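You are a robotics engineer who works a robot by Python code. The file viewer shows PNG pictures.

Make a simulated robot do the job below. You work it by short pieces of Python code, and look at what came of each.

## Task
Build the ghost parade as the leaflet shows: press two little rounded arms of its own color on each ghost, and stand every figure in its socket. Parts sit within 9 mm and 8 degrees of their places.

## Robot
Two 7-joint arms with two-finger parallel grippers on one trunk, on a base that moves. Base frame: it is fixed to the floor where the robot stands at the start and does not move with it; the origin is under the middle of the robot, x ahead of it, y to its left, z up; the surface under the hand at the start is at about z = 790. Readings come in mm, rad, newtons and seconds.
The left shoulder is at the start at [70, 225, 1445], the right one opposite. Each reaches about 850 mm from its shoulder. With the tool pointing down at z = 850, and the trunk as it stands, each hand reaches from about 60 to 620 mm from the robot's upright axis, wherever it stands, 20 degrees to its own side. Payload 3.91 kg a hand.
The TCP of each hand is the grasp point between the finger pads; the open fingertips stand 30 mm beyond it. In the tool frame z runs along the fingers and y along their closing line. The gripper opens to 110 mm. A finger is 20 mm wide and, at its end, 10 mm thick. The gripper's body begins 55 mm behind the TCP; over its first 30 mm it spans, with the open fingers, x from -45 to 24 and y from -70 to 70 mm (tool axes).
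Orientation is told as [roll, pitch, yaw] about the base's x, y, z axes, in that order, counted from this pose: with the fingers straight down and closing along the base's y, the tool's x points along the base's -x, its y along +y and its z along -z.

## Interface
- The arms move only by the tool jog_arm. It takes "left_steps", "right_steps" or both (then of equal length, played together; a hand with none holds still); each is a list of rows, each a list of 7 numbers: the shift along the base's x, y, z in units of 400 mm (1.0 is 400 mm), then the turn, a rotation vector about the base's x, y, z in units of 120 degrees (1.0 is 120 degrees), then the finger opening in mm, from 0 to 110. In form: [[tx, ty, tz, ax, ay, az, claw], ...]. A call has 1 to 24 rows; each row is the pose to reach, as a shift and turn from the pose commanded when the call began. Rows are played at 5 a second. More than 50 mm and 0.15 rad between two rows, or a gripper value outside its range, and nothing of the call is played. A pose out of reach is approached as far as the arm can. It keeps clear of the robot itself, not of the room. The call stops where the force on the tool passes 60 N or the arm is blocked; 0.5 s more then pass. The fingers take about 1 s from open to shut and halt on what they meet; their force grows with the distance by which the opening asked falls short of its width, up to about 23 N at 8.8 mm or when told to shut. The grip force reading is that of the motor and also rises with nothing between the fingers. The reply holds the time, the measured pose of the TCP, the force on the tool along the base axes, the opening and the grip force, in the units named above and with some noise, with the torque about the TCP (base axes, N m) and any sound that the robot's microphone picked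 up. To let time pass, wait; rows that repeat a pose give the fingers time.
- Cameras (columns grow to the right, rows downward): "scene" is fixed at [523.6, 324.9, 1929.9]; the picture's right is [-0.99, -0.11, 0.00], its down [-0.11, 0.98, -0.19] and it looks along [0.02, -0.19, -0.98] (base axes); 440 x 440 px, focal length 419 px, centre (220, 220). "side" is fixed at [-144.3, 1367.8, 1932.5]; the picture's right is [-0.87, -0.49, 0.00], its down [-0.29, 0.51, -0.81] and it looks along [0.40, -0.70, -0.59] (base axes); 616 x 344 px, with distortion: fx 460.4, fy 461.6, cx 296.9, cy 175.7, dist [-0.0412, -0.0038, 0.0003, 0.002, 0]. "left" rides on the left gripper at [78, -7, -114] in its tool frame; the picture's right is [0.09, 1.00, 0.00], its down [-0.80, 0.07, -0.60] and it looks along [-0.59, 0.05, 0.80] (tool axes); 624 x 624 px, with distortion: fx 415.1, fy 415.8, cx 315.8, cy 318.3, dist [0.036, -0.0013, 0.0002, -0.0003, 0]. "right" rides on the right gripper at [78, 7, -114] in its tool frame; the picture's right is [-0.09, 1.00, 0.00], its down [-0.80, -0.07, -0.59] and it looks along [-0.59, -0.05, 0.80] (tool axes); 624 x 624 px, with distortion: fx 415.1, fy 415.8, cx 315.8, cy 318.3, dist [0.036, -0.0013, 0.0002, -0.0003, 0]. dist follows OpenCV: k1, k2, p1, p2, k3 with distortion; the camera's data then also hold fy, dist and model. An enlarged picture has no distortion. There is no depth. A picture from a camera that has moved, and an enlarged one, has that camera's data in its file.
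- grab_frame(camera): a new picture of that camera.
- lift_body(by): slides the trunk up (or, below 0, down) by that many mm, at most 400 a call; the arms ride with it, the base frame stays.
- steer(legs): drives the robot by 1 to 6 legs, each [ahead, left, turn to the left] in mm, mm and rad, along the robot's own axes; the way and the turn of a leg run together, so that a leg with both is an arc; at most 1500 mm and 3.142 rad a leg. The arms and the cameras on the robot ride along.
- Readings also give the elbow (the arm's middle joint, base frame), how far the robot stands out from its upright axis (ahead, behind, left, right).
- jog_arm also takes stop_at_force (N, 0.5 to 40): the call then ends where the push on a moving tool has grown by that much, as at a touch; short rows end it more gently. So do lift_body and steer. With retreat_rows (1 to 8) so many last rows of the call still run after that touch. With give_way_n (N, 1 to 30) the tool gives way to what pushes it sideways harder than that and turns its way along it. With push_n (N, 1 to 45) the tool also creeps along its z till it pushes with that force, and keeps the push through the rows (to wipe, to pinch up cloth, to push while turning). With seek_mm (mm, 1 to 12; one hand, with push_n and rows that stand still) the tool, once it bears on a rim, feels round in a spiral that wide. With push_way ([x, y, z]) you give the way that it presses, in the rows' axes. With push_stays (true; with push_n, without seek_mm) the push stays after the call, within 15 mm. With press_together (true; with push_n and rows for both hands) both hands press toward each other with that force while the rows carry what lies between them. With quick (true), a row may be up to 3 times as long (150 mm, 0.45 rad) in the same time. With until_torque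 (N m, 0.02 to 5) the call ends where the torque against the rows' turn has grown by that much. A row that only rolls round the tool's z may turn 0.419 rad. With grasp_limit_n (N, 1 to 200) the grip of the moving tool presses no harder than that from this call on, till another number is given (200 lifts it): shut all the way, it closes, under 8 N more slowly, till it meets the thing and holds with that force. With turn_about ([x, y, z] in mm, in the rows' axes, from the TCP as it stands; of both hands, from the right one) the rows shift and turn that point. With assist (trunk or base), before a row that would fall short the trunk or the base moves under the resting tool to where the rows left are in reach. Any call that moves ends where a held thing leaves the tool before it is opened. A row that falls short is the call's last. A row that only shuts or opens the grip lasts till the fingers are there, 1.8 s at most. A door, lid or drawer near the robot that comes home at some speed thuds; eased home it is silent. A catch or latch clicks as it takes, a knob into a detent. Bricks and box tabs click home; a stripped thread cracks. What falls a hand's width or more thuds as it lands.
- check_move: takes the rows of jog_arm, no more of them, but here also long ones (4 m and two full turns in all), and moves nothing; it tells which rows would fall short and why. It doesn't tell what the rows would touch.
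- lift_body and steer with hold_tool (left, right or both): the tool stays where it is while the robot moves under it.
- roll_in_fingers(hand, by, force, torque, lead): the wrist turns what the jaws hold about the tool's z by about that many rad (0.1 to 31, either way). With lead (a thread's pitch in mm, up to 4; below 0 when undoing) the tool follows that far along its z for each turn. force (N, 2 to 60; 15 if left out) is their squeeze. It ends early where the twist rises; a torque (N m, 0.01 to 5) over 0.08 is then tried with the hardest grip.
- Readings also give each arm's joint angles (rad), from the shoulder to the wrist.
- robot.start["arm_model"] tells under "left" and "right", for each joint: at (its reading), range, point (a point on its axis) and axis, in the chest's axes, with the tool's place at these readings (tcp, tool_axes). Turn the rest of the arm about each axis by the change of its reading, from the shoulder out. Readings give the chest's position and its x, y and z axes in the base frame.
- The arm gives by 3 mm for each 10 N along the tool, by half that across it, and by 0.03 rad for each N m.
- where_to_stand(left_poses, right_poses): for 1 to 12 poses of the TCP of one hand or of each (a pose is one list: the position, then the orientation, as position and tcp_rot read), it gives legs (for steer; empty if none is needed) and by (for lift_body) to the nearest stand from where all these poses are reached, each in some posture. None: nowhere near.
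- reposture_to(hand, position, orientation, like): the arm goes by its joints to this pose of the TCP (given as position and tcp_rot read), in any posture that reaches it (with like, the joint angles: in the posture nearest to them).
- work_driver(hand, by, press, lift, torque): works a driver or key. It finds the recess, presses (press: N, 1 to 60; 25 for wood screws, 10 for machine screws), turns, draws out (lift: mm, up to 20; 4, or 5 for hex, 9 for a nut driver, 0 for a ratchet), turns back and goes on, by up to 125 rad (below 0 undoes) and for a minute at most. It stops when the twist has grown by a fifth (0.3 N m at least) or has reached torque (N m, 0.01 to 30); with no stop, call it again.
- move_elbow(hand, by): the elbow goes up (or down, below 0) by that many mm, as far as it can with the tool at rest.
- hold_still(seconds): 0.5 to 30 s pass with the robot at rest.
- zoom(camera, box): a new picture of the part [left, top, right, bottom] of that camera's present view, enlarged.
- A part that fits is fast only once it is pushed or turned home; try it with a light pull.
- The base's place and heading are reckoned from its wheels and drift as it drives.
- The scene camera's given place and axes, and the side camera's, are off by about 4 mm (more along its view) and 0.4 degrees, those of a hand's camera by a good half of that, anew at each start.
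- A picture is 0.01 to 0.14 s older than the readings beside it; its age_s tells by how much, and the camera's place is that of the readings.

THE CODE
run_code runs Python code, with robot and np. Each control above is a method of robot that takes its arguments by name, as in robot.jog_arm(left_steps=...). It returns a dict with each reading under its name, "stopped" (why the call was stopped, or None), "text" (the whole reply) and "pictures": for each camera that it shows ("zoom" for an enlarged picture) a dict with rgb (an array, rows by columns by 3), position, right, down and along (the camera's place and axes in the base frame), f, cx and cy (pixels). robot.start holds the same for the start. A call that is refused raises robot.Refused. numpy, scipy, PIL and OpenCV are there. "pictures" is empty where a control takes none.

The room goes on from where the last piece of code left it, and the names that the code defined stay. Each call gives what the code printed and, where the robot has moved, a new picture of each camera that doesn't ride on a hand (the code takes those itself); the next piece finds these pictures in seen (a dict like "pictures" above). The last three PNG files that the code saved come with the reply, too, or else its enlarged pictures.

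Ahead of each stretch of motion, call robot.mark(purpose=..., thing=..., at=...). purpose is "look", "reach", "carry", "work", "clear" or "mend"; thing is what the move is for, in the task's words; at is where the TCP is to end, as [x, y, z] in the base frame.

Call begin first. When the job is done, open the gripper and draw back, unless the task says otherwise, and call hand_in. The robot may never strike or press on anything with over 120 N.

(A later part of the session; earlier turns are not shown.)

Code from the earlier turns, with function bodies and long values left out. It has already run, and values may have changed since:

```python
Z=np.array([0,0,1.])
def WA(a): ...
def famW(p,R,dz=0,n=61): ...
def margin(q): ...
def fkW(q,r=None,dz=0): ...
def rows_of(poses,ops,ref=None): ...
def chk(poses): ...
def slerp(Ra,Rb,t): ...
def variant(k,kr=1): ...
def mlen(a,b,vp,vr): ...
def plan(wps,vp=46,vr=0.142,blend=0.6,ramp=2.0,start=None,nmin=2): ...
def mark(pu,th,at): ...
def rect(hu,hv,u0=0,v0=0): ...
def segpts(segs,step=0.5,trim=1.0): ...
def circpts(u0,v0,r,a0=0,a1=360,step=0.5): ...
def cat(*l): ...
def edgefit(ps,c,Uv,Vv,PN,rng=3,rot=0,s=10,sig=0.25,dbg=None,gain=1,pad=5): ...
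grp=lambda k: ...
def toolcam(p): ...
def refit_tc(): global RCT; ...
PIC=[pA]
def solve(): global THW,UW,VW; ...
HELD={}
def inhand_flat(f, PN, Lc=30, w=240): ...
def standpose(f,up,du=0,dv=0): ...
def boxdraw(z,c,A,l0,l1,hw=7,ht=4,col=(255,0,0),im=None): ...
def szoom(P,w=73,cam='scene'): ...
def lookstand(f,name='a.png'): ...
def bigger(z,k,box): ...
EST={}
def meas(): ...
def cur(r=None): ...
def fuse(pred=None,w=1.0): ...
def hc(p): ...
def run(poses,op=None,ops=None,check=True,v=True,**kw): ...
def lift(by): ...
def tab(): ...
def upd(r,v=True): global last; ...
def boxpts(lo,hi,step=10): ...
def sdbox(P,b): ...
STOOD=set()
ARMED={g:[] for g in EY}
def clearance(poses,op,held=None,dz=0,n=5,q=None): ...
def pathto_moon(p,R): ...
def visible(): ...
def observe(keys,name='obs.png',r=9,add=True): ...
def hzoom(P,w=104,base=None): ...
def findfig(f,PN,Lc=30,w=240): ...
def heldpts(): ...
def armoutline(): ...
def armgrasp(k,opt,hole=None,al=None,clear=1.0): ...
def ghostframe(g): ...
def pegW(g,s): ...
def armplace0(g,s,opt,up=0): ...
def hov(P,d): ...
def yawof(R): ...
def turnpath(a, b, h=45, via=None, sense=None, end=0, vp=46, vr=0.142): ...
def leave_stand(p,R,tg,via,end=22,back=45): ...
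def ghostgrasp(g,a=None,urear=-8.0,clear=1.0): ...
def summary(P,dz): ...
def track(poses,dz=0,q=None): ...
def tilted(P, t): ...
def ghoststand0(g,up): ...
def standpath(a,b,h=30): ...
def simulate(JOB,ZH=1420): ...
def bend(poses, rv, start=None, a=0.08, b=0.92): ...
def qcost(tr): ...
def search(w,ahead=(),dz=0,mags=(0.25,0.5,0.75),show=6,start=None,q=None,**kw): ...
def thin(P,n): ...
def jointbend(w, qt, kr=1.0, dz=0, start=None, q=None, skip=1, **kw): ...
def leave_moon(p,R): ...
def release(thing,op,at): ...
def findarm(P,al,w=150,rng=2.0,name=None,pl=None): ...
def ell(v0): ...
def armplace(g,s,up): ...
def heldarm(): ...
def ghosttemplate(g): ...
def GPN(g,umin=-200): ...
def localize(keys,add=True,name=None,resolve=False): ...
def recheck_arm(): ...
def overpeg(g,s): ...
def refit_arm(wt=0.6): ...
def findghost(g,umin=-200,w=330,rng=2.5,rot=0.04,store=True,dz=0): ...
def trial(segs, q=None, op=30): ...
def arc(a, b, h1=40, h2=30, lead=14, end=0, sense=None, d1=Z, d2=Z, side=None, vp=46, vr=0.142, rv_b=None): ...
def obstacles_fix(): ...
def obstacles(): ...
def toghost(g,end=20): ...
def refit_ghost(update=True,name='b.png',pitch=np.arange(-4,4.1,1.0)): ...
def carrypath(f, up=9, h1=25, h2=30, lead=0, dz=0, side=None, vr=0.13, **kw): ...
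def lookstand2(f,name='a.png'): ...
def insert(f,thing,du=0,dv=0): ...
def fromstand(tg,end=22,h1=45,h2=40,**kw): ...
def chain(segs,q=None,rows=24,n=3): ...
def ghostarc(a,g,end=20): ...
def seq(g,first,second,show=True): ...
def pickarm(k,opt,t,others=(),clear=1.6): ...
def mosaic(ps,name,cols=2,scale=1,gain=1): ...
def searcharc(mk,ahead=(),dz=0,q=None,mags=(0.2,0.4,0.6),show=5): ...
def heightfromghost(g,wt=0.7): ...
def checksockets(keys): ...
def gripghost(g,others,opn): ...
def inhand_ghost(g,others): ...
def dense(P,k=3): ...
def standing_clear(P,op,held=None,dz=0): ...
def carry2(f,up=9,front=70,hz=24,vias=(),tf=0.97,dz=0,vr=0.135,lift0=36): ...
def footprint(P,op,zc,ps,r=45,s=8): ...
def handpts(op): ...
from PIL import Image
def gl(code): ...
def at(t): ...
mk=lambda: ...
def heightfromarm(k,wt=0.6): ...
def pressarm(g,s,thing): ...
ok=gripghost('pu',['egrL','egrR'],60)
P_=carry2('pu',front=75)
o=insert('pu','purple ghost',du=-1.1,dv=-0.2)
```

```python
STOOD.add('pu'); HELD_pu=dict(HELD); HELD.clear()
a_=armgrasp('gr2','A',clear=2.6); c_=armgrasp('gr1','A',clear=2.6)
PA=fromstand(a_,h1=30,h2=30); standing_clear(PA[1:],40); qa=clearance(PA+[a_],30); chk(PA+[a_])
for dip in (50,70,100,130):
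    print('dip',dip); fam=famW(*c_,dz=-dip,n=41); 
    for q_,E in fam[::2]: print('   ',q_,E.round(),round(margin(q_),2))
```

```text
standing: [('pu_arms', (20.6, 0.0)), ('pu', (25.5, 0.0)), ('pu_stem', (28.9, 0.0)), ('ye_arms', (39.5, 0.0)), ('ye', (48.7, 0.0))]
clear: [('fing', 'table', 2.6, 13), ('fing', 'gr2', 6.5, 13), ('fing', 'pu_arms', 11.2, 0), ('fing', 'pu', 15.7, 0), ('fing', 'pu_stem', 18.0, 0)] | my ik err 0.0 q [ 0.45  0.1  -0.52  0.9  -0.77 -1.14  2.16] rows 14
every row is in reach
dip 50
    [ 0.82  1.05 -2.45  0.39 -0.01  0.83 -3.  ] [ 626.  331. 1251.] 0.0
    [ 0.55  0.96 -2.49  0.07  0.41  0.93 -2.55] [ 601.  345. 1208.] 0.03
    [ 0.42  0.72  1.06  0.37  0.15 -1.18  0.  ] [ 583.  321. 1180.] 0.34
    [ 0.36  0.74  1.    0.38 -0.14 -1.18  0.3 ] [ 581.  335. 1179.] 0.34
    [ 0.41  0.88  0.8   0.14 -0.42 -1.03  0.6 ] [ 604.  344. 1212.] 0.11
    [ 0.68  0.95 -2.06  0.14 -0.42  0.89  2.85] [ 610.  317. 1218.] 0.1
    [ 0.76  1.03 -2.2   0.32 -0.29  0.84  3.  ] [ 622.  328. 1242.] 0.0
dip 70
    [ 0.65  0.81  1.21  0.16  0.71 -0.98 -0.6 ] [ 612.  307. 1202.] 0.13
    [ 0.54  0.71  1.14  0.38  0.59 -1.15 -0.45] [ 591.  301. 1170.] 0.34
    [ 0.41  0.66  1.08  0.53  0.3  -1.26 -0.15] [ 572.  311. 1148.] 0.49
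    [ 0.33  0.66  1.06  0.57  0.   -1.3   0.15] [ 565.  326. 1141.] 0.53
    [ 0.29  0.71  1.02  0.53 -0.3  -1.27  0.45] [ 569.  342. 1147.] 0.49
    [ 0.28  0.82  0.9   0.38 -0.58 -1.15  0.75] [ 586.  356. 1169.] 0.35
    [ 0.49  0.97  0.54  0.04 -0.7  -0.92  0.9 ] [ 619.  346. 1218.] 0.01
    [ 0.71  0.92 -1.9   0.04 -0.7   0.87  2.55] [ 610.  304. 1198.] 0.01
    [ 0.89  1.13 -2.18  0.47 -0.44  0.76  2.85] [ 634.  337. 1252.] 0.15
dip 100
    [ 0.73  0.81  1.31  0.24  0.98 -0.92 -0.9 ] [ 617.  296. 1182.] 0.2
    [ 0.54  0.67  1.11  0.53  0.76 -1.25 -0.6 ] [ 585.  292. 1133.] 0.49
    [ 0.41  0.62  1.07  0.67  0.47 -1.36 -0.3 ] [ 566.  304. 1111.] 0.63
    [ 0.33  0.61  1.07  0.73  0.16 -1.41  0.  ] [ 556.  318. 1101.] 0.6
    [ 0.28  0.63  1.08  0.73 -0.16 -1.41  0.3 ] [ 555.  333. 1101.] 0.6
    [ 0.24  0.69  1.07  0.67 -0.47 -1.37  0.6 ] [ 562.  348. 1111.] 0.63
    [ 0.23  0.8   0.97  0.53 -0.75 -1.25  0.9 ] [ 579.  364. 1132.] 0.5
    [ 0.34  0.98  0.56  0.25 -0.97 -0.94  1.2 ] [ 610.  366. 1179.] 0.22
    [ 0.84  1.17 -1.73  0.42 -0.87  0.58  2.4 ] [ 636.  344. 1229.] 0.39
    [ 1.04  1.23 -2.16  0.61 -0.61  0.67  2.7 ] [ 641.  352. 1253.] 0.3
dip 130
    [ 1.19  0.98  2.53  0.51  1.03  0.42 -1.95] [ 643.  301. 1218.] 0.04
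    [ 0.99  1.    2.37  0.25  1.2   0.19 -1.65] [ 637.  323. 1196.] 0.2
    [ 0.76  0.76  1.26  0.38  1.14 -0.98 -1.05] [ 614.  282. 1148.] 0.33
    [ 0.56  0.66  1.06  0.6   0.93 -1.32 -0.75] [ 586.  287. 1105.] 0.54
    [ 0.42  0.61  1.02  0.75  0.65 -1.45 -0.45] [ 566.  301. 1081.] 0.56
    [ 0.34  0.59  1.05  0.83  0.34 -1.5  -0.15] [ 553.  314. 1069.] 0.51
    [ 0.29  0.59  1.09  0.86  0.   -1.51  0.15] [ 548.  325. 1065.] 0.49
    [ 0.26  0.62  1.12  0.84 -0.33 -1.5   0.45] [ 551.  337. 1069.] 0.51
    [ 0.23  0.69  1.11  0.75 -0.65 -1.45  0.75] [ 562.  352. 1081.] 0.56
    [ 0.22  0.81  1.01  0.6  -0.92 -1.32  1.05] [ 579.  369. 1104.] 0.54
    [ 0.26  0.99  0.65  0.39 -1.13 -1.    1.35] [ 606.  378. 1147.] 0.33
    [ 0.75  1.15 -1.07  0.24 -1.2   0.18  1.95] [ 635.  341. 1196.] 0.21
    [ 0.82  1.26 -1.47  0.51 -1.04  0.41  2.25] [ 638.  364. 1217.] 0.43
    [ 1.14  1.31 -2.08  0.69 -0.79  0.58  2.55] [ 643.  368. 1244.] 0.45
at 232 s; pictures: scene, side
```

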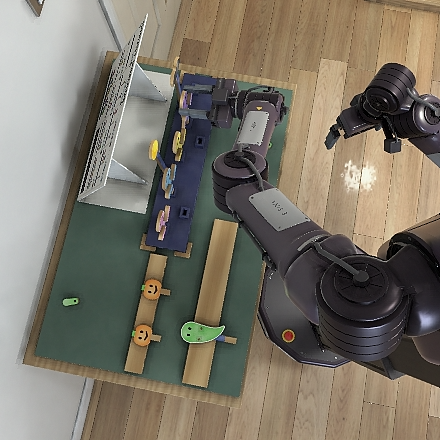

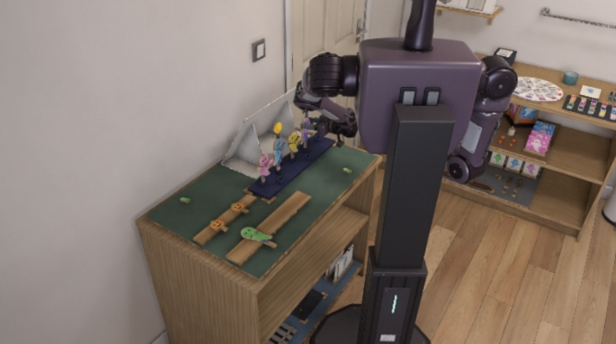

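```python
def tryseq(s1,dip,mags=(0.2,0.4)):
    b_=armplace0('gr',s1,'A'); d_=armplace0('gr',-s1,'A'); print('=== first side',s1,'dip',dip)
    PB=arc(a_,b_,lead=16,h1=50,h2=50,end=12.5)
    qb=clearance(PB+[b_],16,q=qa,n=3); standing_clear(PB,16)
    PD=arc(hov(c_,dip),d_,lead=0,h1=8,h2=50,end=12.5)
    return searcharc(lambda rv: arc(b_,c_,h1=50,h2=24,end=22+dip,rv_b=rv),ahead=[([hov(c_,22),c_],-dip),(PD,0),(ghostarc(d_,'gr'),0)],q=qb,mags=mags,show=4)
for s1 in(-1,1):
    for dip in (80,110):
        tryseq(s1,dip)
```

```text
=== first side -1 dip 80
clear: [('fing', 'gr_pegs', 0.9, 15), ('fing', 'gr', 1.0, 15), ('fing', 'gr_tail', 1.0, 15)] | my ik err 0.0 q [-0.95  0.36  0.58  1.73 -0.92 -0.68  0.45] rows 16
standing: [('pk_arms', (104.8, 8.3)), ('pk', (117.1, 8.0)), ('pk_stem', (122.5, 8.3)), ('bl_arms', (123.1, 7.0)), ('bl', (135.4, 6.7))]
1.26 [0. 0. 0.] [ 0.56  1.05  0.19  0.03 -1.   -0.74  1.25] [-0.87  0.72  0.5   1.48 -1.19 -0.41  1.86] 14
1.26 [0. 0. 0.] [ 0.56  1.05  0.19  0.03 -1.   -0.74  1.25] [-0.87  0.72  0.5   1.48 -1.19 -0.41  1.86] 14
1.29 [-0.14 -0.14  0.  ] [ 0.41  1.02  0.41  0.18 -1.01 -0.85  1.25] [-0.87  0.72  0.5   1.48 -1.19 -0.41  1.86] 14
1.44 [ 0.   0.  -0.2] [ 0.56  1.05  0.19  0.03 -1.   -0.74  1.25] [-0.87  0.72  0.5   1.48 -1.19 -0.41  1.86] 14
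1.46 [-0.2  0.   0. ] [ 0.56  1.05  0.19  0.03 -1.   -0.74  1.25] [-0.87  0.72  0.5   1.48 -1.19 -0.41  1.86] 14
=== first side -1 dip 110
clear: [('fing', 'gr_pegs', 0.9, 15), ('fing', 'gr', 1.0, 15), ('fing', 'gr_tail', 1.0, 15)] | my ik err 0.0 q [-0.95  0.36  0.58  1.73 -0.92 -0.68  0.45] rows 16
standing: [('pk_arms', (104.8, 8.3)), ('pk', (117.1, 8.0)), ('pk_stem', (122.5, 8.3)), ('bl_arms', (123.1, 7.0)), ('bl', (135.4, 6.7))]
1.47 [0. 0. 0.] [ 0.66  1.11 -0.35  0.1  -1.22 -0.37  1.6 ] [-0.87  0.72  0.5   1.48 -1.19 -0.41  1.86] 14
1.4 [ 0.14 -0.14  0.  ] [ 0.39  1.08  0.23  0.27 -1.2  -0.71  1.5 ] [-0.87  0.72  0.5   1.48 -1.19 -0.41  1.86] 14
1.4 [-0.14 -0.14  0.  ] [ 0.44  1.1   0.1   0.23 -1.21 -0.63  1.53] [-0.87  0.72  0.5   1.48 -1.19 -0.41  1.86] 14
1.43 [ 0.  -0.2  0. ] [ 0.28  1.01  0.57  0.37 -1.16 -0.94  1.39] [-0.87  0.72  0.5   1.48 -1.19 -0.41  1.86] 14
1.47 [0. 0. 0.] [ 0.66  1.11 -0.35  0.1  -1.22 -0.37  1.6 ] [-0.87  0.72  0.5   1.48 -1.19 -0.41  1.86] 14
=== first side 1 dip 80
clear: [('fing', 'gr_pegs', 0.9, 16), ('fing', 'gr', 1.0, 16), ('fing', 'gr_tail', 1.0, 16)] | my ik err 0.0 q [-0.81  0.11  0.84  1.68 -1.04 -0.81  2.41] rows 17
standing: [('pk_arms', (92.8, 10.0)), ('pk', (104.2, 9.7)), ('pk_stem', (109.5, 9.3)), ('bl_arms', (112.2, 8.0)), ('bl', (125.1, 8.0))]
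1.43 [0. 0. 0.] [ 0.56  1.05  0.19  0.03 -1.   -0.74  1.25] [-0.84  0.67  0.54  1.47 -1.23 -0.46  1.83] 11
1.43 [0. 0. 0.] [ 0.56  1.05  0.19  0.03 -1.   -0.74  1.25] [-0.84  0.67  0.54  1.47 -1.23 -0.46  1.83] 11
1.44 [ 0.  -0.2  0. ] [ 0.54  1.04  0.22  0.06 -1.01 -0.75  1.25] [-0.84  0.67  0.54  1.47 -1.23 -0.46  1.83] 11
1.47 [ 0.14 -0.14  0.  ] [ 0.56  1.05  0.19  0.03 -1.   -0.74  1.25] [-0.84  0.67  0.54  1.47 -1.23 -0.46  1.83] 11
1.49 [-0.14 -0.14  0.  ] [ 0.56  1.05  0.19  0.03 -1.   -0.74  1.25] [-0.84  0.67  0.54  1.47 -1.23 -0.46  1.83] 11
=== first side 1 dip 110
clear: [('fing', 'gr_pegs', 0.9, 16), ('fing', 'gr', 1.0, 16), ('fing', 'gr_tail', 1.0, 16)] | my ik err 0.0 q [-0.81  0.11  0.84  1.68 -1.04 -0.81  2.41] rows 17
standing: [('pk_arms', (92.8, 10.0)), ('pk', (104.2, 9.7)), ('pk_stem', (109.5, 9.3)), ('bl_arms', (112.2, 8.0)), ('bl', (125.1, 8.0))]
1.81 [0. 0. 0.] [ 0.73  1.1  -0.44  0.04 -1.22 -0.34  1.58] [-0.83  0.67  0.54  1.47 -1.23 -0.46  1.82] 12
1.45 [ 0.28 -0.28  0.  ] [ 0.32  1.05  0.43  0.32 -1.18 -0.84  1.44] [-0.83  0.67  0.54  1.47 -1.23 -0.46  1.82] 12
1.55 [ 0.  -0.4  0. ] [ 0.39  1.08  0.23  0.27 -1.2  -0.71  1.5 ] [-0.83  0.67  0.54  1.47 -1.23 -0.46  1.82] 12
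1.81 [0. 0. 0.] [ 0.73  1.1  -0.44  0.04 -1.22 -0.34  1.58] [-0.83  0.67  0.54  1.47 -1.23 -0.46  1.82] 12
1.84 [ 0.  -0.2  0. ] [ 0.49  1.11 -0.    0.21 -1.22 -0.57  1.55] [-0.83  0.67  0.54  1.47 -1.23 -0.46  1.82] 12
at 232 s; pictures: none, as the robot has not moved
```

```python
p,R=cur(); release('purple ghost',65,p-28*R[:,2])
PA=fromstand(a_,h1=30,h2=30); mark('reach','green arm',a_[0])
r=run(PA,ops=[65]*3+[30]*(len(PA)-3)); fuse()
print(visible()); Image.fromarray(PIC[0]['rgb']).save('h.png')
```

```text
released 64.6 [0.0, 0.1, -0.1] 233.2
t 236.4 stop None p [ 430.8 -125.2  856.4] rpy [-0.1 -0.1 -5.8] F [0.3, 0.8, -0.4] M [0.03, 0.01, -0.02] open 29.2 grip 0.0
   q [ 0.4   0.09 -0.45  1.02 -0.84 -1.24  2.19] elbow [433.6, 202.2, 1156.2] chest [122.5, 267.3, 1421.9]
   >> left joints allow a turn about the tool's z of: [6.283, -1.92]
   meas-target [0.31 0.77 0.29] [-0.04 -0.11  0.04] 13 rows
[('gr2', [317.0, 242.0]), ('bl2', [198.0, 211.0])]
at 236 s; pictures: scene, side, h.png
```

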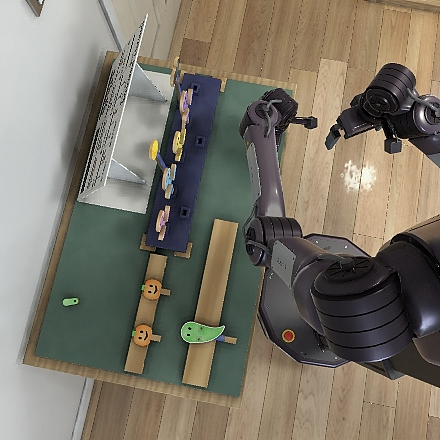

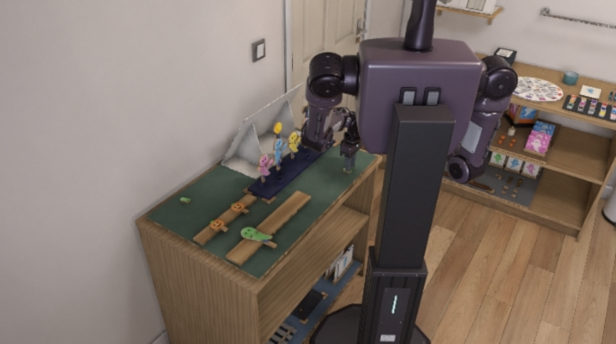

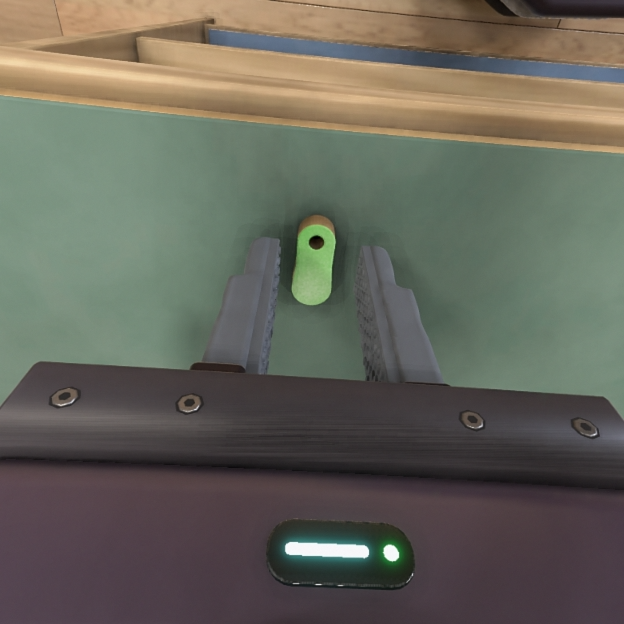

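```python
heightfromarm('gr2'); heightfromarm('gr2')
pickarm('gr2','A',0,clear=2.8); refit_arm(); refit_arm()
tgt=armplace('gr',-1,0)
PB=arc(cur(),tgt,lead=16,h1=40,h2=45,end=12.5); standing_clear(PB,16,heldarm()); clearance(PB,16,heldarm(),n=7); chk(PB)
```

```text
arm off [ 0.06 -0.16] turn -0.55 score 0.482
height from arm 0.05 [0.41 0.43 0.47 0.48 0.47 0.44 0.42]
arm off [ 0.08 -0.16] turn -0.55 score 0.482
height from arm 0.02 [0.41 0.43 0.47 0.48 0.47 0.44 0.42]
arm off [ 0.09 -0.16] turn -0.56 score 0.483
from [ 0.23  0.95 22.14]
t 238.2 stop None p [ 430.2 -127.4  834.8] rpy [ 0.2 -0.1 -6.2] F [0.0, 0.5, -0.5] M [0.04, 0.01, 0.0] open 15.5 grip 23.1
   q [ 0.43  0.09 -0.51  0.92 -0.76 -1.16  2.14] elbow [431.8, 194.6, 1155.5] chest [122.5, 267.1, 1421.9]
   >> left joints allow a turn about the tool's z of: [6.283, -1.92]
   meas-target [-1.02 -1.05  0.31] [ 0.19 -0.    0.19] 6 rows
arm off [ 0.77 -0.42] turn -1.12 score 0.369
hole top in tool [ 0.83  0.1  22.92] dir [-1.   -0.02 -0.  ]
in hand: depth 0.44 shift [-0.02  0.01 -0.07] score 0.364 e [ 1.    0.09 22.66]
in hand: depth 0.2 shift [-0.01 -0.   -0.01] score 0.363 e [ 1.08  0.08 22.54]
standing: [('pk_arms', (105.2, 8.3)), ('pk', (118.1, 8.0)), ('pk_stem', (122.9, 8.3)), ('bl_arms', (123.6, 7.0)), ('bl', (135.9, 6.7))]
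clear: [('held', 'gr_pegs', 4.5, 14), ('fing', 'gr_pegs', 7.1, 14), ('held', 'gr', 12.5, 14), ('held', 'gr_stem', 12.6, 14), ('held', 'gr_tail', 12.7, 14), ('fing', 'gr_tail', 15.0, 14), ('fing', 'gr', 15.0, 14)] | my ik err 0.0 q [-1.02  0.45  0.55  1.79 -0.92 -0.63  0.59] rows 15
every row is in reach
at 238 s; pictures: scene, side, b.png
```

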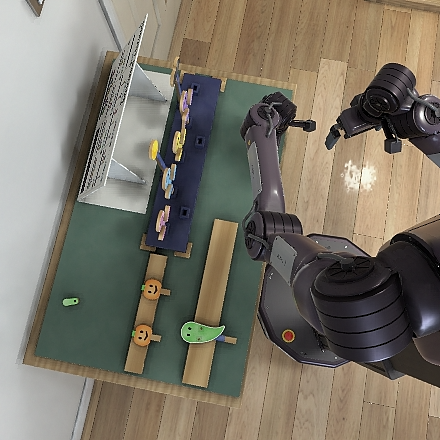

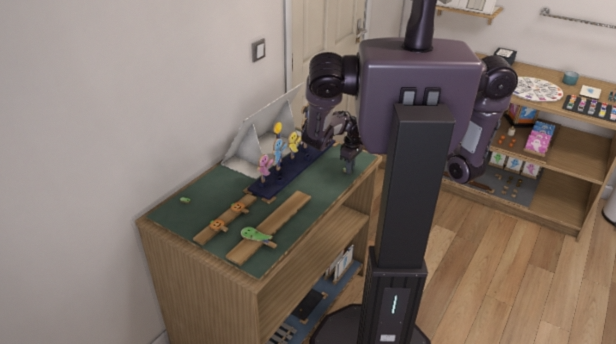

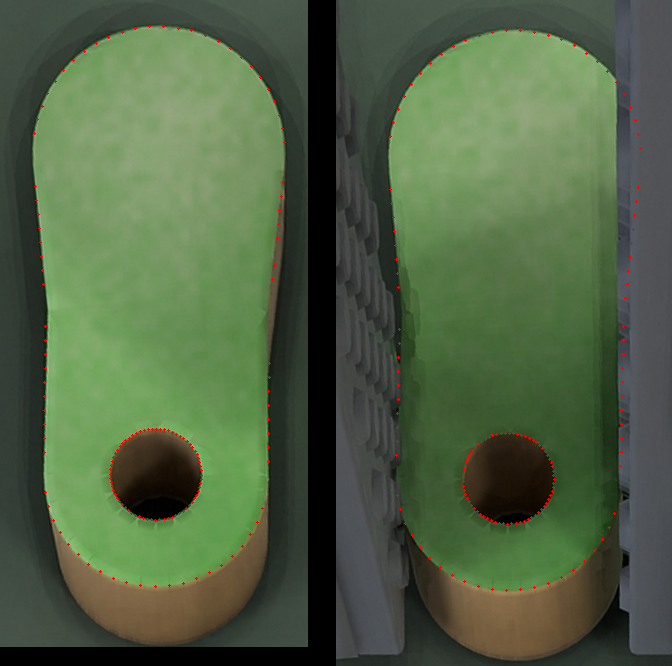

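```python
mark('carry','green arm',PB[-1][0]); r=run(PB); fuse(); print(visible()); Image.fromarray(PIC[0]['rgb']).save('h.png')
findghost('gr'); heightfromghost('gr'); findghost('gr'); heightfromghost('gr'); dd=findghost('gr'); zr=refit_arm(); overpeg('gr',-1)
print(cur()[0]-meas()[0]); mosaic([dd,zr['rgb']],'a.png')
```

```text
t 241.7 stop None p [567.  390.1 867.3] rpy [  0.2   0.2 -69.4] F [0.3, -1.2, 0.0] M [0.03, 0.01, 0.01] open 15.4 grip 23.4
   q [-1.02  0.42  0.57  1.8  -0.93 -0.65  0.58] elbow [369.2, 565.3, 1265.2] chest [122.9, 269.0, 1422.8]
   >> left joints allow a turn about the tool's z of: [3.665, -2.618]
   meas-target [0.79 1.28 0.56] [ 0.31 -0.03 -0.02] 15 rows
[('eblL', [539.0, 63.0]), ('eblR', [501.0, 110.0]), ('egrL', [401.0, 239.0]), ('egrR', [378.0, 268.0])]
ghost gr off [-0.6   0.54] turn -0.01 score 0.405
height from outline 0.2 [0.35 0.38 0.41 0.4  0.36]
ghost gr off [ 0.05 -0.06] turn -0.01 score 0.407
height from outline 0.07 [0.35 0.39 0.41 0.39 0.36]
ghost gr off [0.02 0.  ] turn 0.0 score 0.407
in hand: depth -0.07 shift [-0.1  -0.06  0.16] score 0.309 e [ 1.16  0.03 22.58]
hole bottom from peg foot [ 1.27  1.02 13.21] angle err 0.16 tilt [-0.03 -0.31]
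[0.   0.   0.19]
at 242 s; pictures: scene, side, h.png, a.png
```

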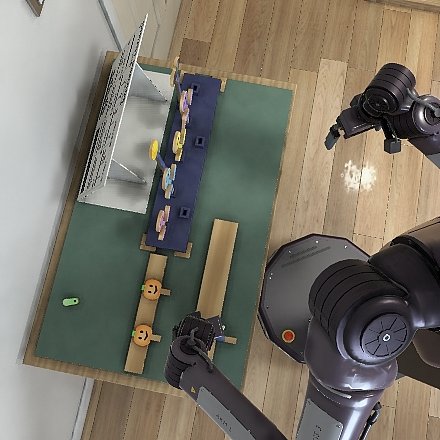

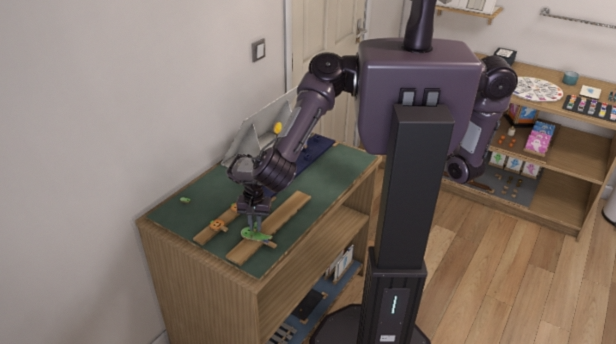

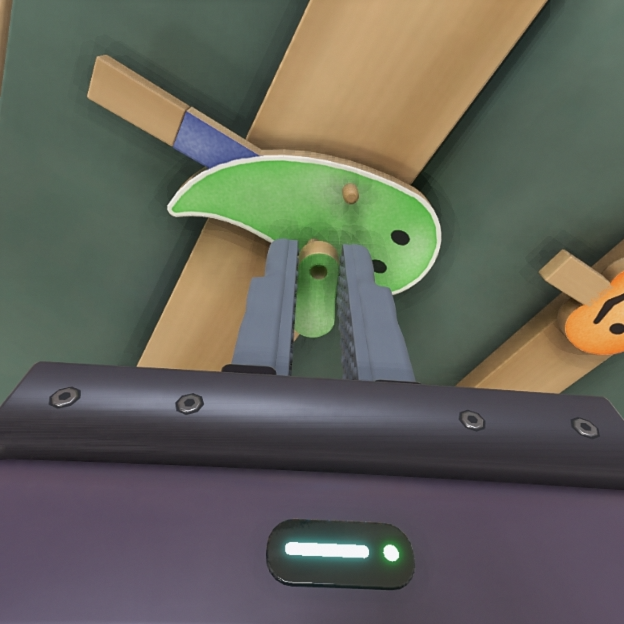

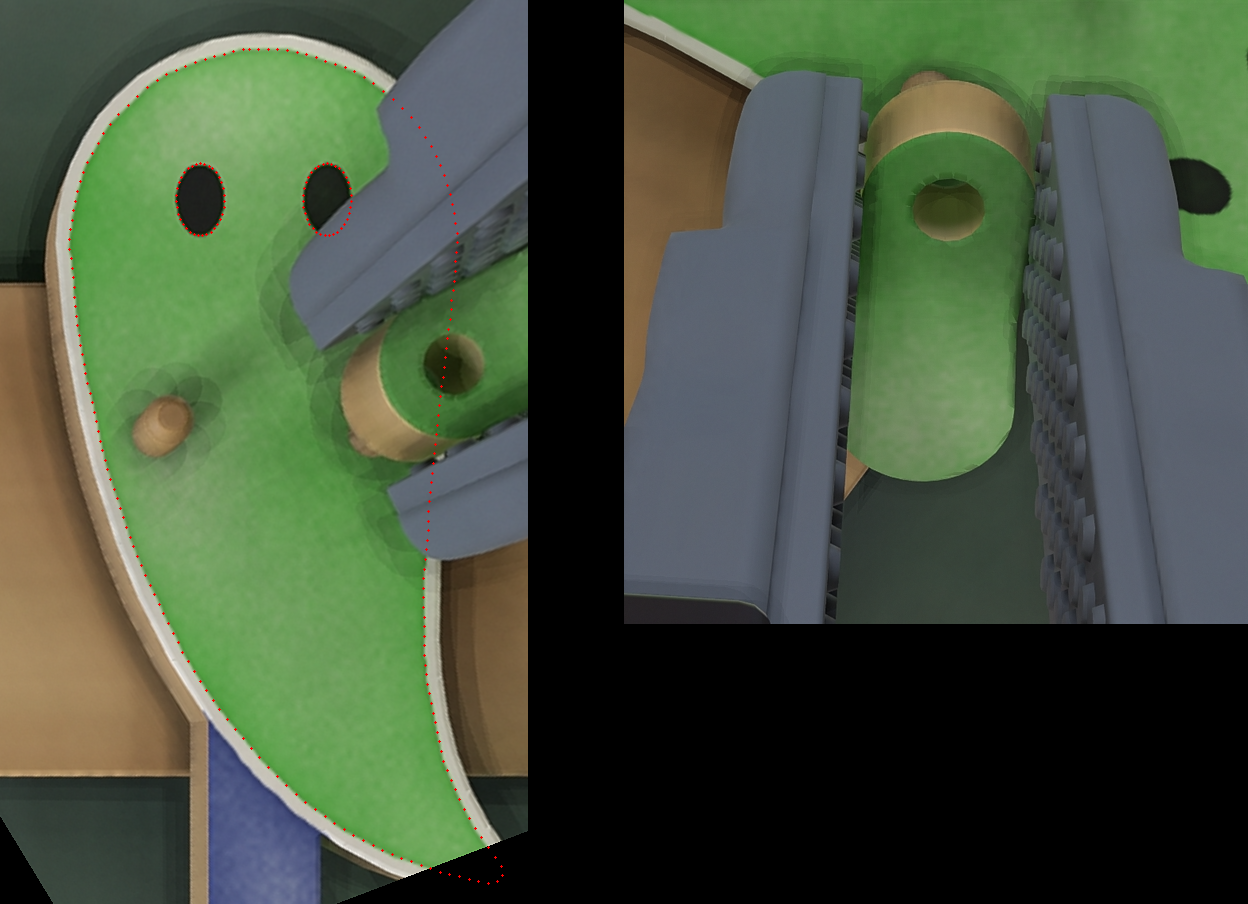

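```python
EST['p'][:2]-=0.45*np.array([0.79,1.28])
ok=pressarm('gr',-1,'green arm'); print(ok)
if ok:
    ARMED['gr'].append(-1); findghost('gr')
    DIP=110; d_=armplace0('gr',1,'A'); PD=arc(hov(c_,DIP),d_,lead=0,h1=8,h2=50,end=12.5)
    res_=searcharc(lambda rv: arc(cur(),c_,h1=50,h2=24,end=22+DIP,rv_b=rv),ahead=[([hov(c_,22),c_],-DIP),(PD,0),(ghostarc(d_,'gr'),0)],mags=(0.2,0.3),show=4)
    PC=arc(cur(),c_,h1=50,h2=24,end=22+DIP,rv_b=[0,-0.25,0]); standing_clear(PC,30)
    chain([(PC,0,28),([hov(c_,22),c_],-DIP,28),(PD,0,16),(ghostarc(d_,'gr'),0,58)],n=5)
```

```text
hole bottom from peg foot [ 0.91  0.45 13.21] angle err 0.16 tilt [-0.03 -0.31]
t 244.4 stop stopped in row 11 (left hand): the force on the tool changed by as much as was asked; the commanded pose now lies on the row's line, as far along as the tool got p [566.  389.7 854.3] rpy [  0.   -0.2 -69.3] F [-0.6, -0.5, 0.0] M [0.0, 0.01, -0.02] open 15.4 grip 22.5
   q [-1.    0.42  0.54  1.76 -0.88 -0.64  0.54] elbow [369.4, 564.0, 1261.2] chest [122.9, 269.2, 1422.7]
   >> left joints allow a turn about the tool's z of: [3.84, -2.443]
   >> heard: snap
   >> stopped in row 11 (left hand): the force on the tool changed by as much as was asked; the commanded pose now lies on the row's line, as far along as the tool got
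   meas-target [ 0.74 -0.9   6.1 ] [-0.2  -0.06  0.16] 12 rows
hole bottom from peg foot [ 0.77 -1.01  0.09] angle err 0.16 tilt [-0.06  0.2 ]
True
ghost gr off [ 0.98 -1.03] turn -0.23 score 0.405
1.47 [0. 0. 0.] [ 0.69  1.1  -0.34  0.07 -1.21 -0.41  1.56] [-0.86  0.73  0.49  1.48 -1.19 -0.41  1.87] 14
1.35 [-0.21 -0.21  0.  ] [ 0.37  1.07  0.31  0.28 -1.19 -0.77  1.47] [-0.86  0.73  0.49  1.48 -1.19 -0.41  1.87] 15
1.37 [ 0.  -0.2  0. ] [ 0.29  1.02  0.53  0.35 -1.16 -0.92  1.4 ] [-0.86  0.73  0.49  1.48 -1.19 -0.41  1.87] 14
1.39 [ 0.14 -0.14  0.  ] [ 0.41  1.08  0.2   0.25 -1.2  -0.7   1.5 ] [-0.86  0.73  0.49  1.48 -1.19 -0.41  1.87] 14
1.43 [-0.14 -0.14  0.  ] [ 0.46  1.09  0.1   0.22 -1.2  -0.64  1.52] [-0.86  0.73  0.49  1.48 -1.19 -0.41  1.87] 14
standing: [('wall', (57.6, 14.0)), ('pk_arms', (124.7, 6.3)), ('pk', (128.9, 6.7)), ('pk_stem', (151.5, 6.7)), ('leaflet', (187.0, 11.7))]
clear: [('fing', 'gr_arm-1', 8.3, 0), ('fing', 'gr_pegs', 10.2, 0), ('fing', 'gr_tail', 16.6, 0), ('fing', 'gr', 16.6, 0), ('fing', 'gr_stem', 16.7, 0)] | my ik err 0.0 q [ 0.23  0.92  0.82  0.47 -1.07 -1.15  1.25] rows 15
clear: [('fing', 'table', 2.6, 1), ('fing', 'gr1', 5.5, 1), ('link', 'wall', 48.9, 1), ('hand', 'wall', 57.6, 0), ('hand', 'gr1', 77.6, 1)] | my ik err 0.0 q [ 0.25  0.91  0.77  0.4  -0.96 -1.1   1.15] rows 2
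clear: [('fing', 'gr_pegs', 5.6, 9), ('fing', 'gr_arm-1', 6.2, 9), ('fing', 'gr', 13.5, 9), ('fing', 'gr_tail', 13.5, 9), ('fing', 'gr_stem', 13.6, 9)] | my ik err 6.9 q [-0.43 -0.2   1.29  1.71 -1.13 -1.17  1.94] rows 10
clear: [('fing', 'gr_arm-1', 5.5, 11), ('fing', 'gr', 11.4, 11), ('fing', 'gr_top', 12.1, 11), ('fing', 'gr_tail', 15.0, 0), ('fing', 'gr_stem', 15.1, 0)] | my ik err 0.0 q [-0.86  0.72  0.49  1.48 -1.19 -0.41  1.87] rows 12
every row is in reach
at 244 s; pictures: scene, side, 902_zoom.png
```

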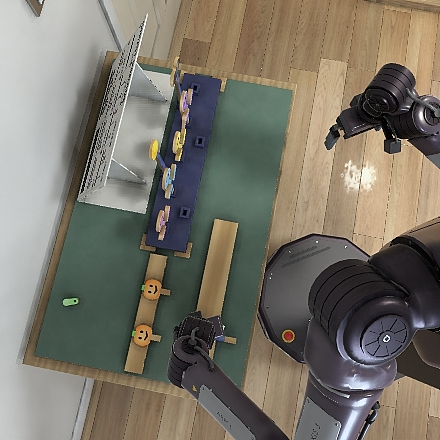

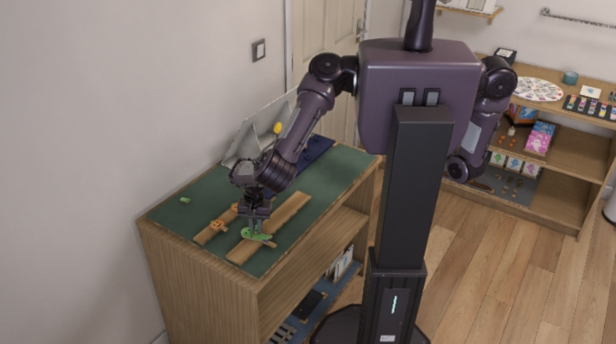

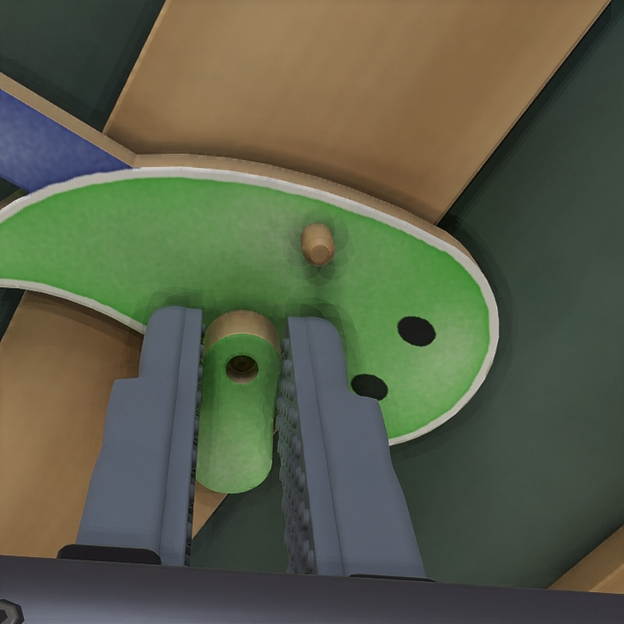

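```python
HELD.clear(); release('green arm',27,cur()[0]+14*Z)
mark('reach','green arm',c_[0]); PC=arc(cur(),c_,h1=50,h2=24,end=22+DIP,rv_b=[0,-0.2,0]); r=run(PC,ops=[27]*3+[30]*(len(PC)-3))
fuse(); clearance([hov(c_,22),c_],30,dz=-DIP,n=8); chk([hov(c_,DIP)])
r=lift(-DIP); fuse(); print(visible()); Image.fromarray(PIC[0]['rgb']).save('h.png')
```

```text
released 27.3 [0.2, -0.5, 0.4] 245.1
t 249.1 stop None p [904.4 353.  965.5] rpy [-0.2  0.1 13.1] F [-0.2, -0.5, 0.5] M [0.04, 0.04, 0.0] open 30.4 grip 0.0
   q [ 0.21  0.98  0.67  0.45 -1.2  -0.99  1.42] elbow [601.9, 387.6, 1271.3] chest [125.9, 268.9, 1421.6]
   >> left joints allow a turn about the tool's z of: [5.236, -5.061]
   meas-target [-0.67 -0.61 -0.56] [-0.16 -0.   -0.28] 14 rows
clear: [('fing', 'table', 2.6, 1), ('fing', 'gr1', 6.5, 1), ('link', 'wall', 49.0, 1), ('hand', 'wall', 57.6, 0), ('hand', 'gr1', 77.6, 1), ('hand', 'table', 87.6, 1), ('fing', 'wall', 90.1, 0), ('hand', 'p2', 129.9, 1)] | my ik err 0.0 q [ 0.27  0.97  0.62  0.35 -1.05 -0.98  1.28] rows 2
every row is in reach
t 251.0 stop None p [905.2 352.5 856.3] rpy [-0.2  0.1 13.1] F [0.9, 0.4, -0.6] M [0.02, 0.01, -0.02] open 30.4 grip 0.0
   q [ 0.21  0.98  0.68  0.45 -1.19 -1.    1.41] elbow [603.7, 383.1, 1162.2] chest [124.4, 269.6, 1311.9]
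[('pk1', [411.0, 348.0]), ('gr1', [319.0, 245.0]), ('pk2', [71.0, 185.0]), ('ye1', [598.0, 155.0])]
at 251 s; pictures: scene, side, h.png
```

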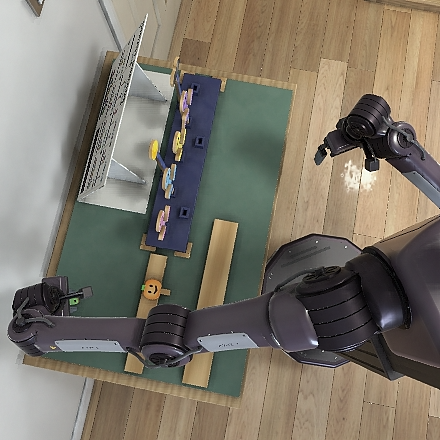

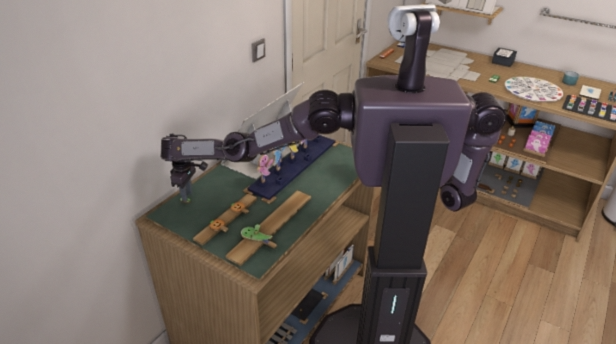

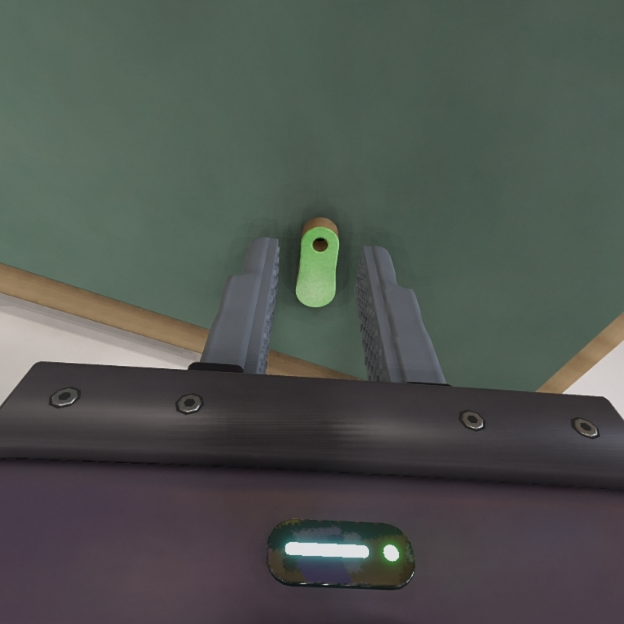

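```python
heightfromarm('gr1'); heightfromarm('gr1')
pickarm('gr1','A',0,clear=2.8); refit_arm(); refit_arm()
tgt=armplace('gr',1,0); mark('carry','green arm',tgt[0]+12.5*Z); r=lift(DIP)
GA=ghostarc(tgt,'gr')
res_=searcharc(lambda rv: arc(cur(),tgt,lead=0,h1=8,h2=50,end=12.5,rv_b=rv),ahead=[(GA,0)],mags=(0.15,0.3,0.45))
for P in res_[:3]:
    standing_clear(P,16,heldarm()); clearance(P,16,heldarm(),n=5); chk(P)
```

```text
arm off [-0.14  0.27] turn -0.08 score 0.485
height from arm -0.19 [0.41 0.44 0.48 0.48 0.46 0.42 0.4 ]
arm off [-0.21  0.25] turn -0.1 score 0.487
height from arm -0.06 [0.41 0.43 0.47 0.49 0.47 0.43 0.41]
arm off [-0.23  0.24] turn -0.09 score 0.487
from [-0.32 -0.7  21.76]
t 252.9 stop None p [905.3 353.  833.8] rpy [-0.1 -0.2 13.5] F [0.8, -0.1, 0.4] M [0.0, 0.01, 0.0] open 15.6 grip 23.2
   q [ 0.24  0.96  0.64  0.39 -1.08 -0.97  1.32] elbow [602.1, 378.9, 1160.6] chest [124.6, 269.4, 1311.9]
   >> left joints allow a turn about the tool's z of: [4.538, -4.014]
   meas-target [-0.11 -0.36 -1.32] [-0.02 -0.22  0.24] 6 rows
arm off [1.66 0.39] turn -0.5 score 0.32
hole top in tool [ 0.25  0.14 22.28] dir [-1.   -0.01  0.  ]
in hand: depth 1.92 shift [ 0.   -0.   -0.36] score 0.357 e [ 0.93  0.07 21.13]
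in hand: depth 0.56 shift [-0.02 -0.01 -0.02] score 0.358 e [ 1.14  0.04 20.79]
t 254.8 stop None p [905.6 351.8 942.6] rpy [-0.1 -0.2 13.5] F [-0.9, 0.5, 0.0] M [-0.01, -0.01, -0.01] open 15.6 grip 23.1
   q [ 0.24  0.96  0.64  0.39 -1.08 -0.96  1.32] elbow [600.4, 375.8, 1268.9] chest [126.3, 268.4, 1421.9]
1.04 [0. 0. 0.] [-0.88  0.17  0.8   1.73 -1.05 -0.77  2.54] [-0.87  0.71  0.5   1.49 -1.2  -0.42  1.87] 10
0.6 [ 0.   -0.15  0.  ] [-0.8   0.08  0.88  1.73 -1.09 -0.85  2.44] [-0.87  0.71  0.5   1.49 -1.2  -0.42  1.87] 10
0.67 [-0.11 -0.11  0.  ] [-0.84  0.11  0.85  1.73 -1.08 -0.81  2.49] [-0.87  0.71  0.5   1.49 -1.2  -0.42  1.87] 10
0.69 [ 0.11 -0.11  0.  ] [-0.82  0.09  0.87  1.73 -1.09 -0.83  2.46] [-0.87  0.71  0.5   1.49 -1.2  -0.42  1.87] 10
0.78 [ 0.21 -0.21  0.  ] [-0.79  0.07  0.9   1.73 -1.1  -0.86  2.43] [-0.87  0.71  0.5   1.49 -1.2  -0.42  1.87] 11
0.78 [ 0.  -0.3  0. ] [-0.79  0.07  0.9   1.73 -1.1  -0.86  2.43] [-0.87  0.71  0.5   1.49 -1.2  -0.42  1.87] 11
standing: [('wall', (69.3, 0.0)), ('pk', (139.8, 3.0)), ('pk_arms', (140.0, 3.3)), ('pk_stem', (161.2, 3.0)), ('leaflet', (188.8, 0.3))]
clear: [('held', 'gr_pegs', 4.5, 9), ('fing', 'gr_pegs', 5.3, 9), ('fing', 'gr_arm-1', 5.7, 9), ('held', 'gr_arm-1', 6.0, 9), ('held', 'gr', 12.5, 9)] | my ik err 0.0 q [-0.8   0.08  0.88  1.73 -1.09 -0.85  2.44] rows 10
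every row is in reach
standing: [('wall', (69.1, 0.0)), ('pk', (153.0, 3.0)), ('pk_arms', (153.6, 4.7)), ('pk_stem', (174.1, 3.0)), ('leaflet', (189.6, 0.0))]
clear: [('held', 'gr_pegs', 4.5, 9), ('fing', 'gr_pegs', 5.3, 9), ('fing', 'gr_arm-1', 5.7, 9), ('held', 'gr_arm-1', 6.0, 9), ('held', 'gr', 12.5, 9)] | my ik err 0.0 q [-0.84  0.11  0.85  1.73 -1.08 -0.81  2.49] rows 10
every row is in reach
standing: [('wall', (69.0, 0.0)), ('pk_arms', (128.9, 3.7)), ('pk', (129.3, 3.3)), ('pk_stem', (150.8, 3.3)), ('leaflet', (185.3, 1.7))]
clear: [('held', 'gr_pegs', 4.5, 9), ('fing', 'gr_pegs', 5.3, 9), ('fing', 'gr_arm-1', 5.7, 9), ('held', 'gr_arm-1', 6.0, 9), ('held', 'gr', 12.5, 9)] | my ik err 0.0 q [-0.82  0.09  0.87  1.73 -1.09 -0.83  2.46] rows 10
every row is in reach
at 255 s; pictures: scene, side, b.png
```

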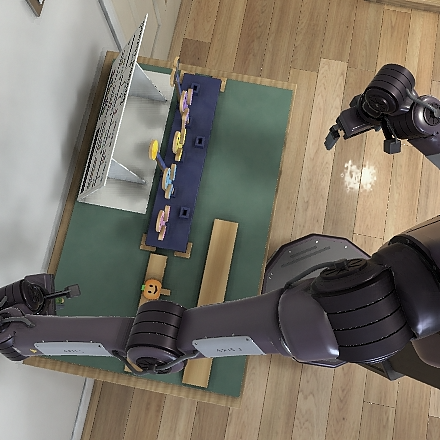

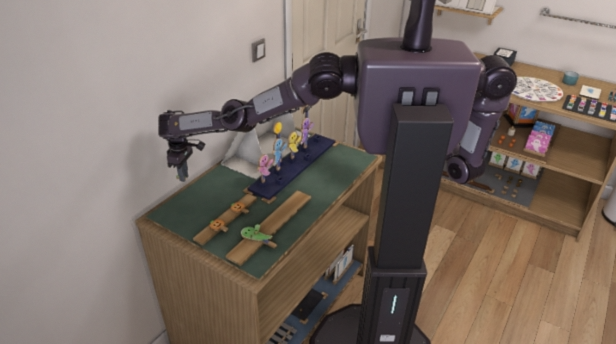

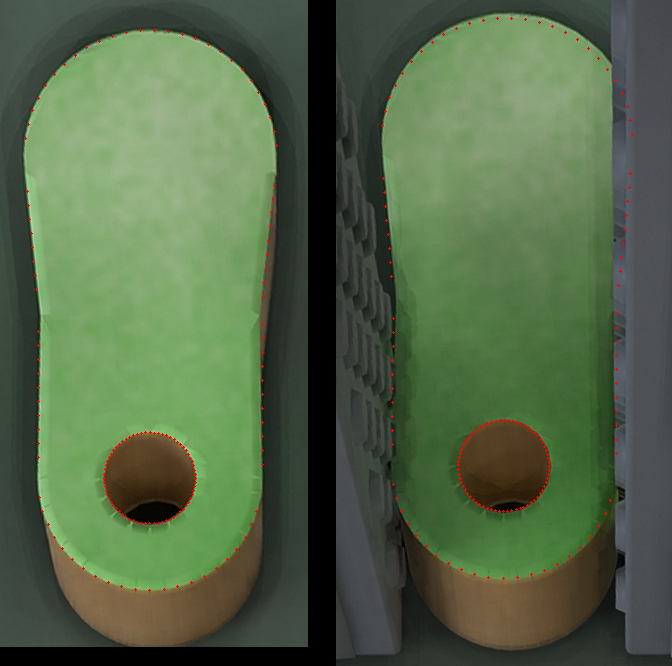

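```python
r=run(res_[0]); fuse(); off=meas()[0]-res_[0][-1][0]; Image.fromarray(PIC[0]['rgb']).save('h.png')
findghost('gr'); heightfromghost('gr'); findghost('gr'); heightfromghost('gr'); dd=findghost('gr'); zr=refit_arm(); overpeg('gr',1)
print(cur()[0]-meas()[0],off); mosaic([dd,zr['rgb']],'a.png')
```

```text
t 258.0 stop None p [568.3 416.7 868.3] rpy [ 0.2 -0.2 59.9] F [0.1, 0.2, 0.2] M [0.0, -0.04, 0.02] open 15.6 grip 23.2
   q [-0.65 -0.07  1.07  1.73 -1.17 -1.    2.26] elbow [271.0, 461.8, 1174.8] chest [122.5, 269.8, 1421.5]
   >> left joints allow a turn about the tool's z of: [5.934, -0.698]
   meas-target [-1.69 -0.07  3.38] [ 0.22  0.16 -0.16] 10 rows
ghost gr off [-0.74 -0.4 ] turn -0.06 score 0.402
height from outline -0.72 [0.4  0.42 0.4  0.36 0.32]
ghost gr off [-0.16 -0.16] turn 0.07 score 0.417
height from outline -0.23 [0.36 0.41 0.42 0.39 0.34]
ghost gr off [-0.08 -0.05] turn 0.03 score 0.419
in hand: depth 0.11 shift [ 0.02 -0.05  0.13] score 0.303 e [ 1.17 -0.01 20.73]
hole bottom from peg foot [-0.75  0.64 15.28] angle err -0.08 tilt [ 0.16 -0.22]
[ 0.    0.   -0.67] [-1.69 -0.07  3.38]
at 258 s; pictures: scene, side, h.png, a.png
```

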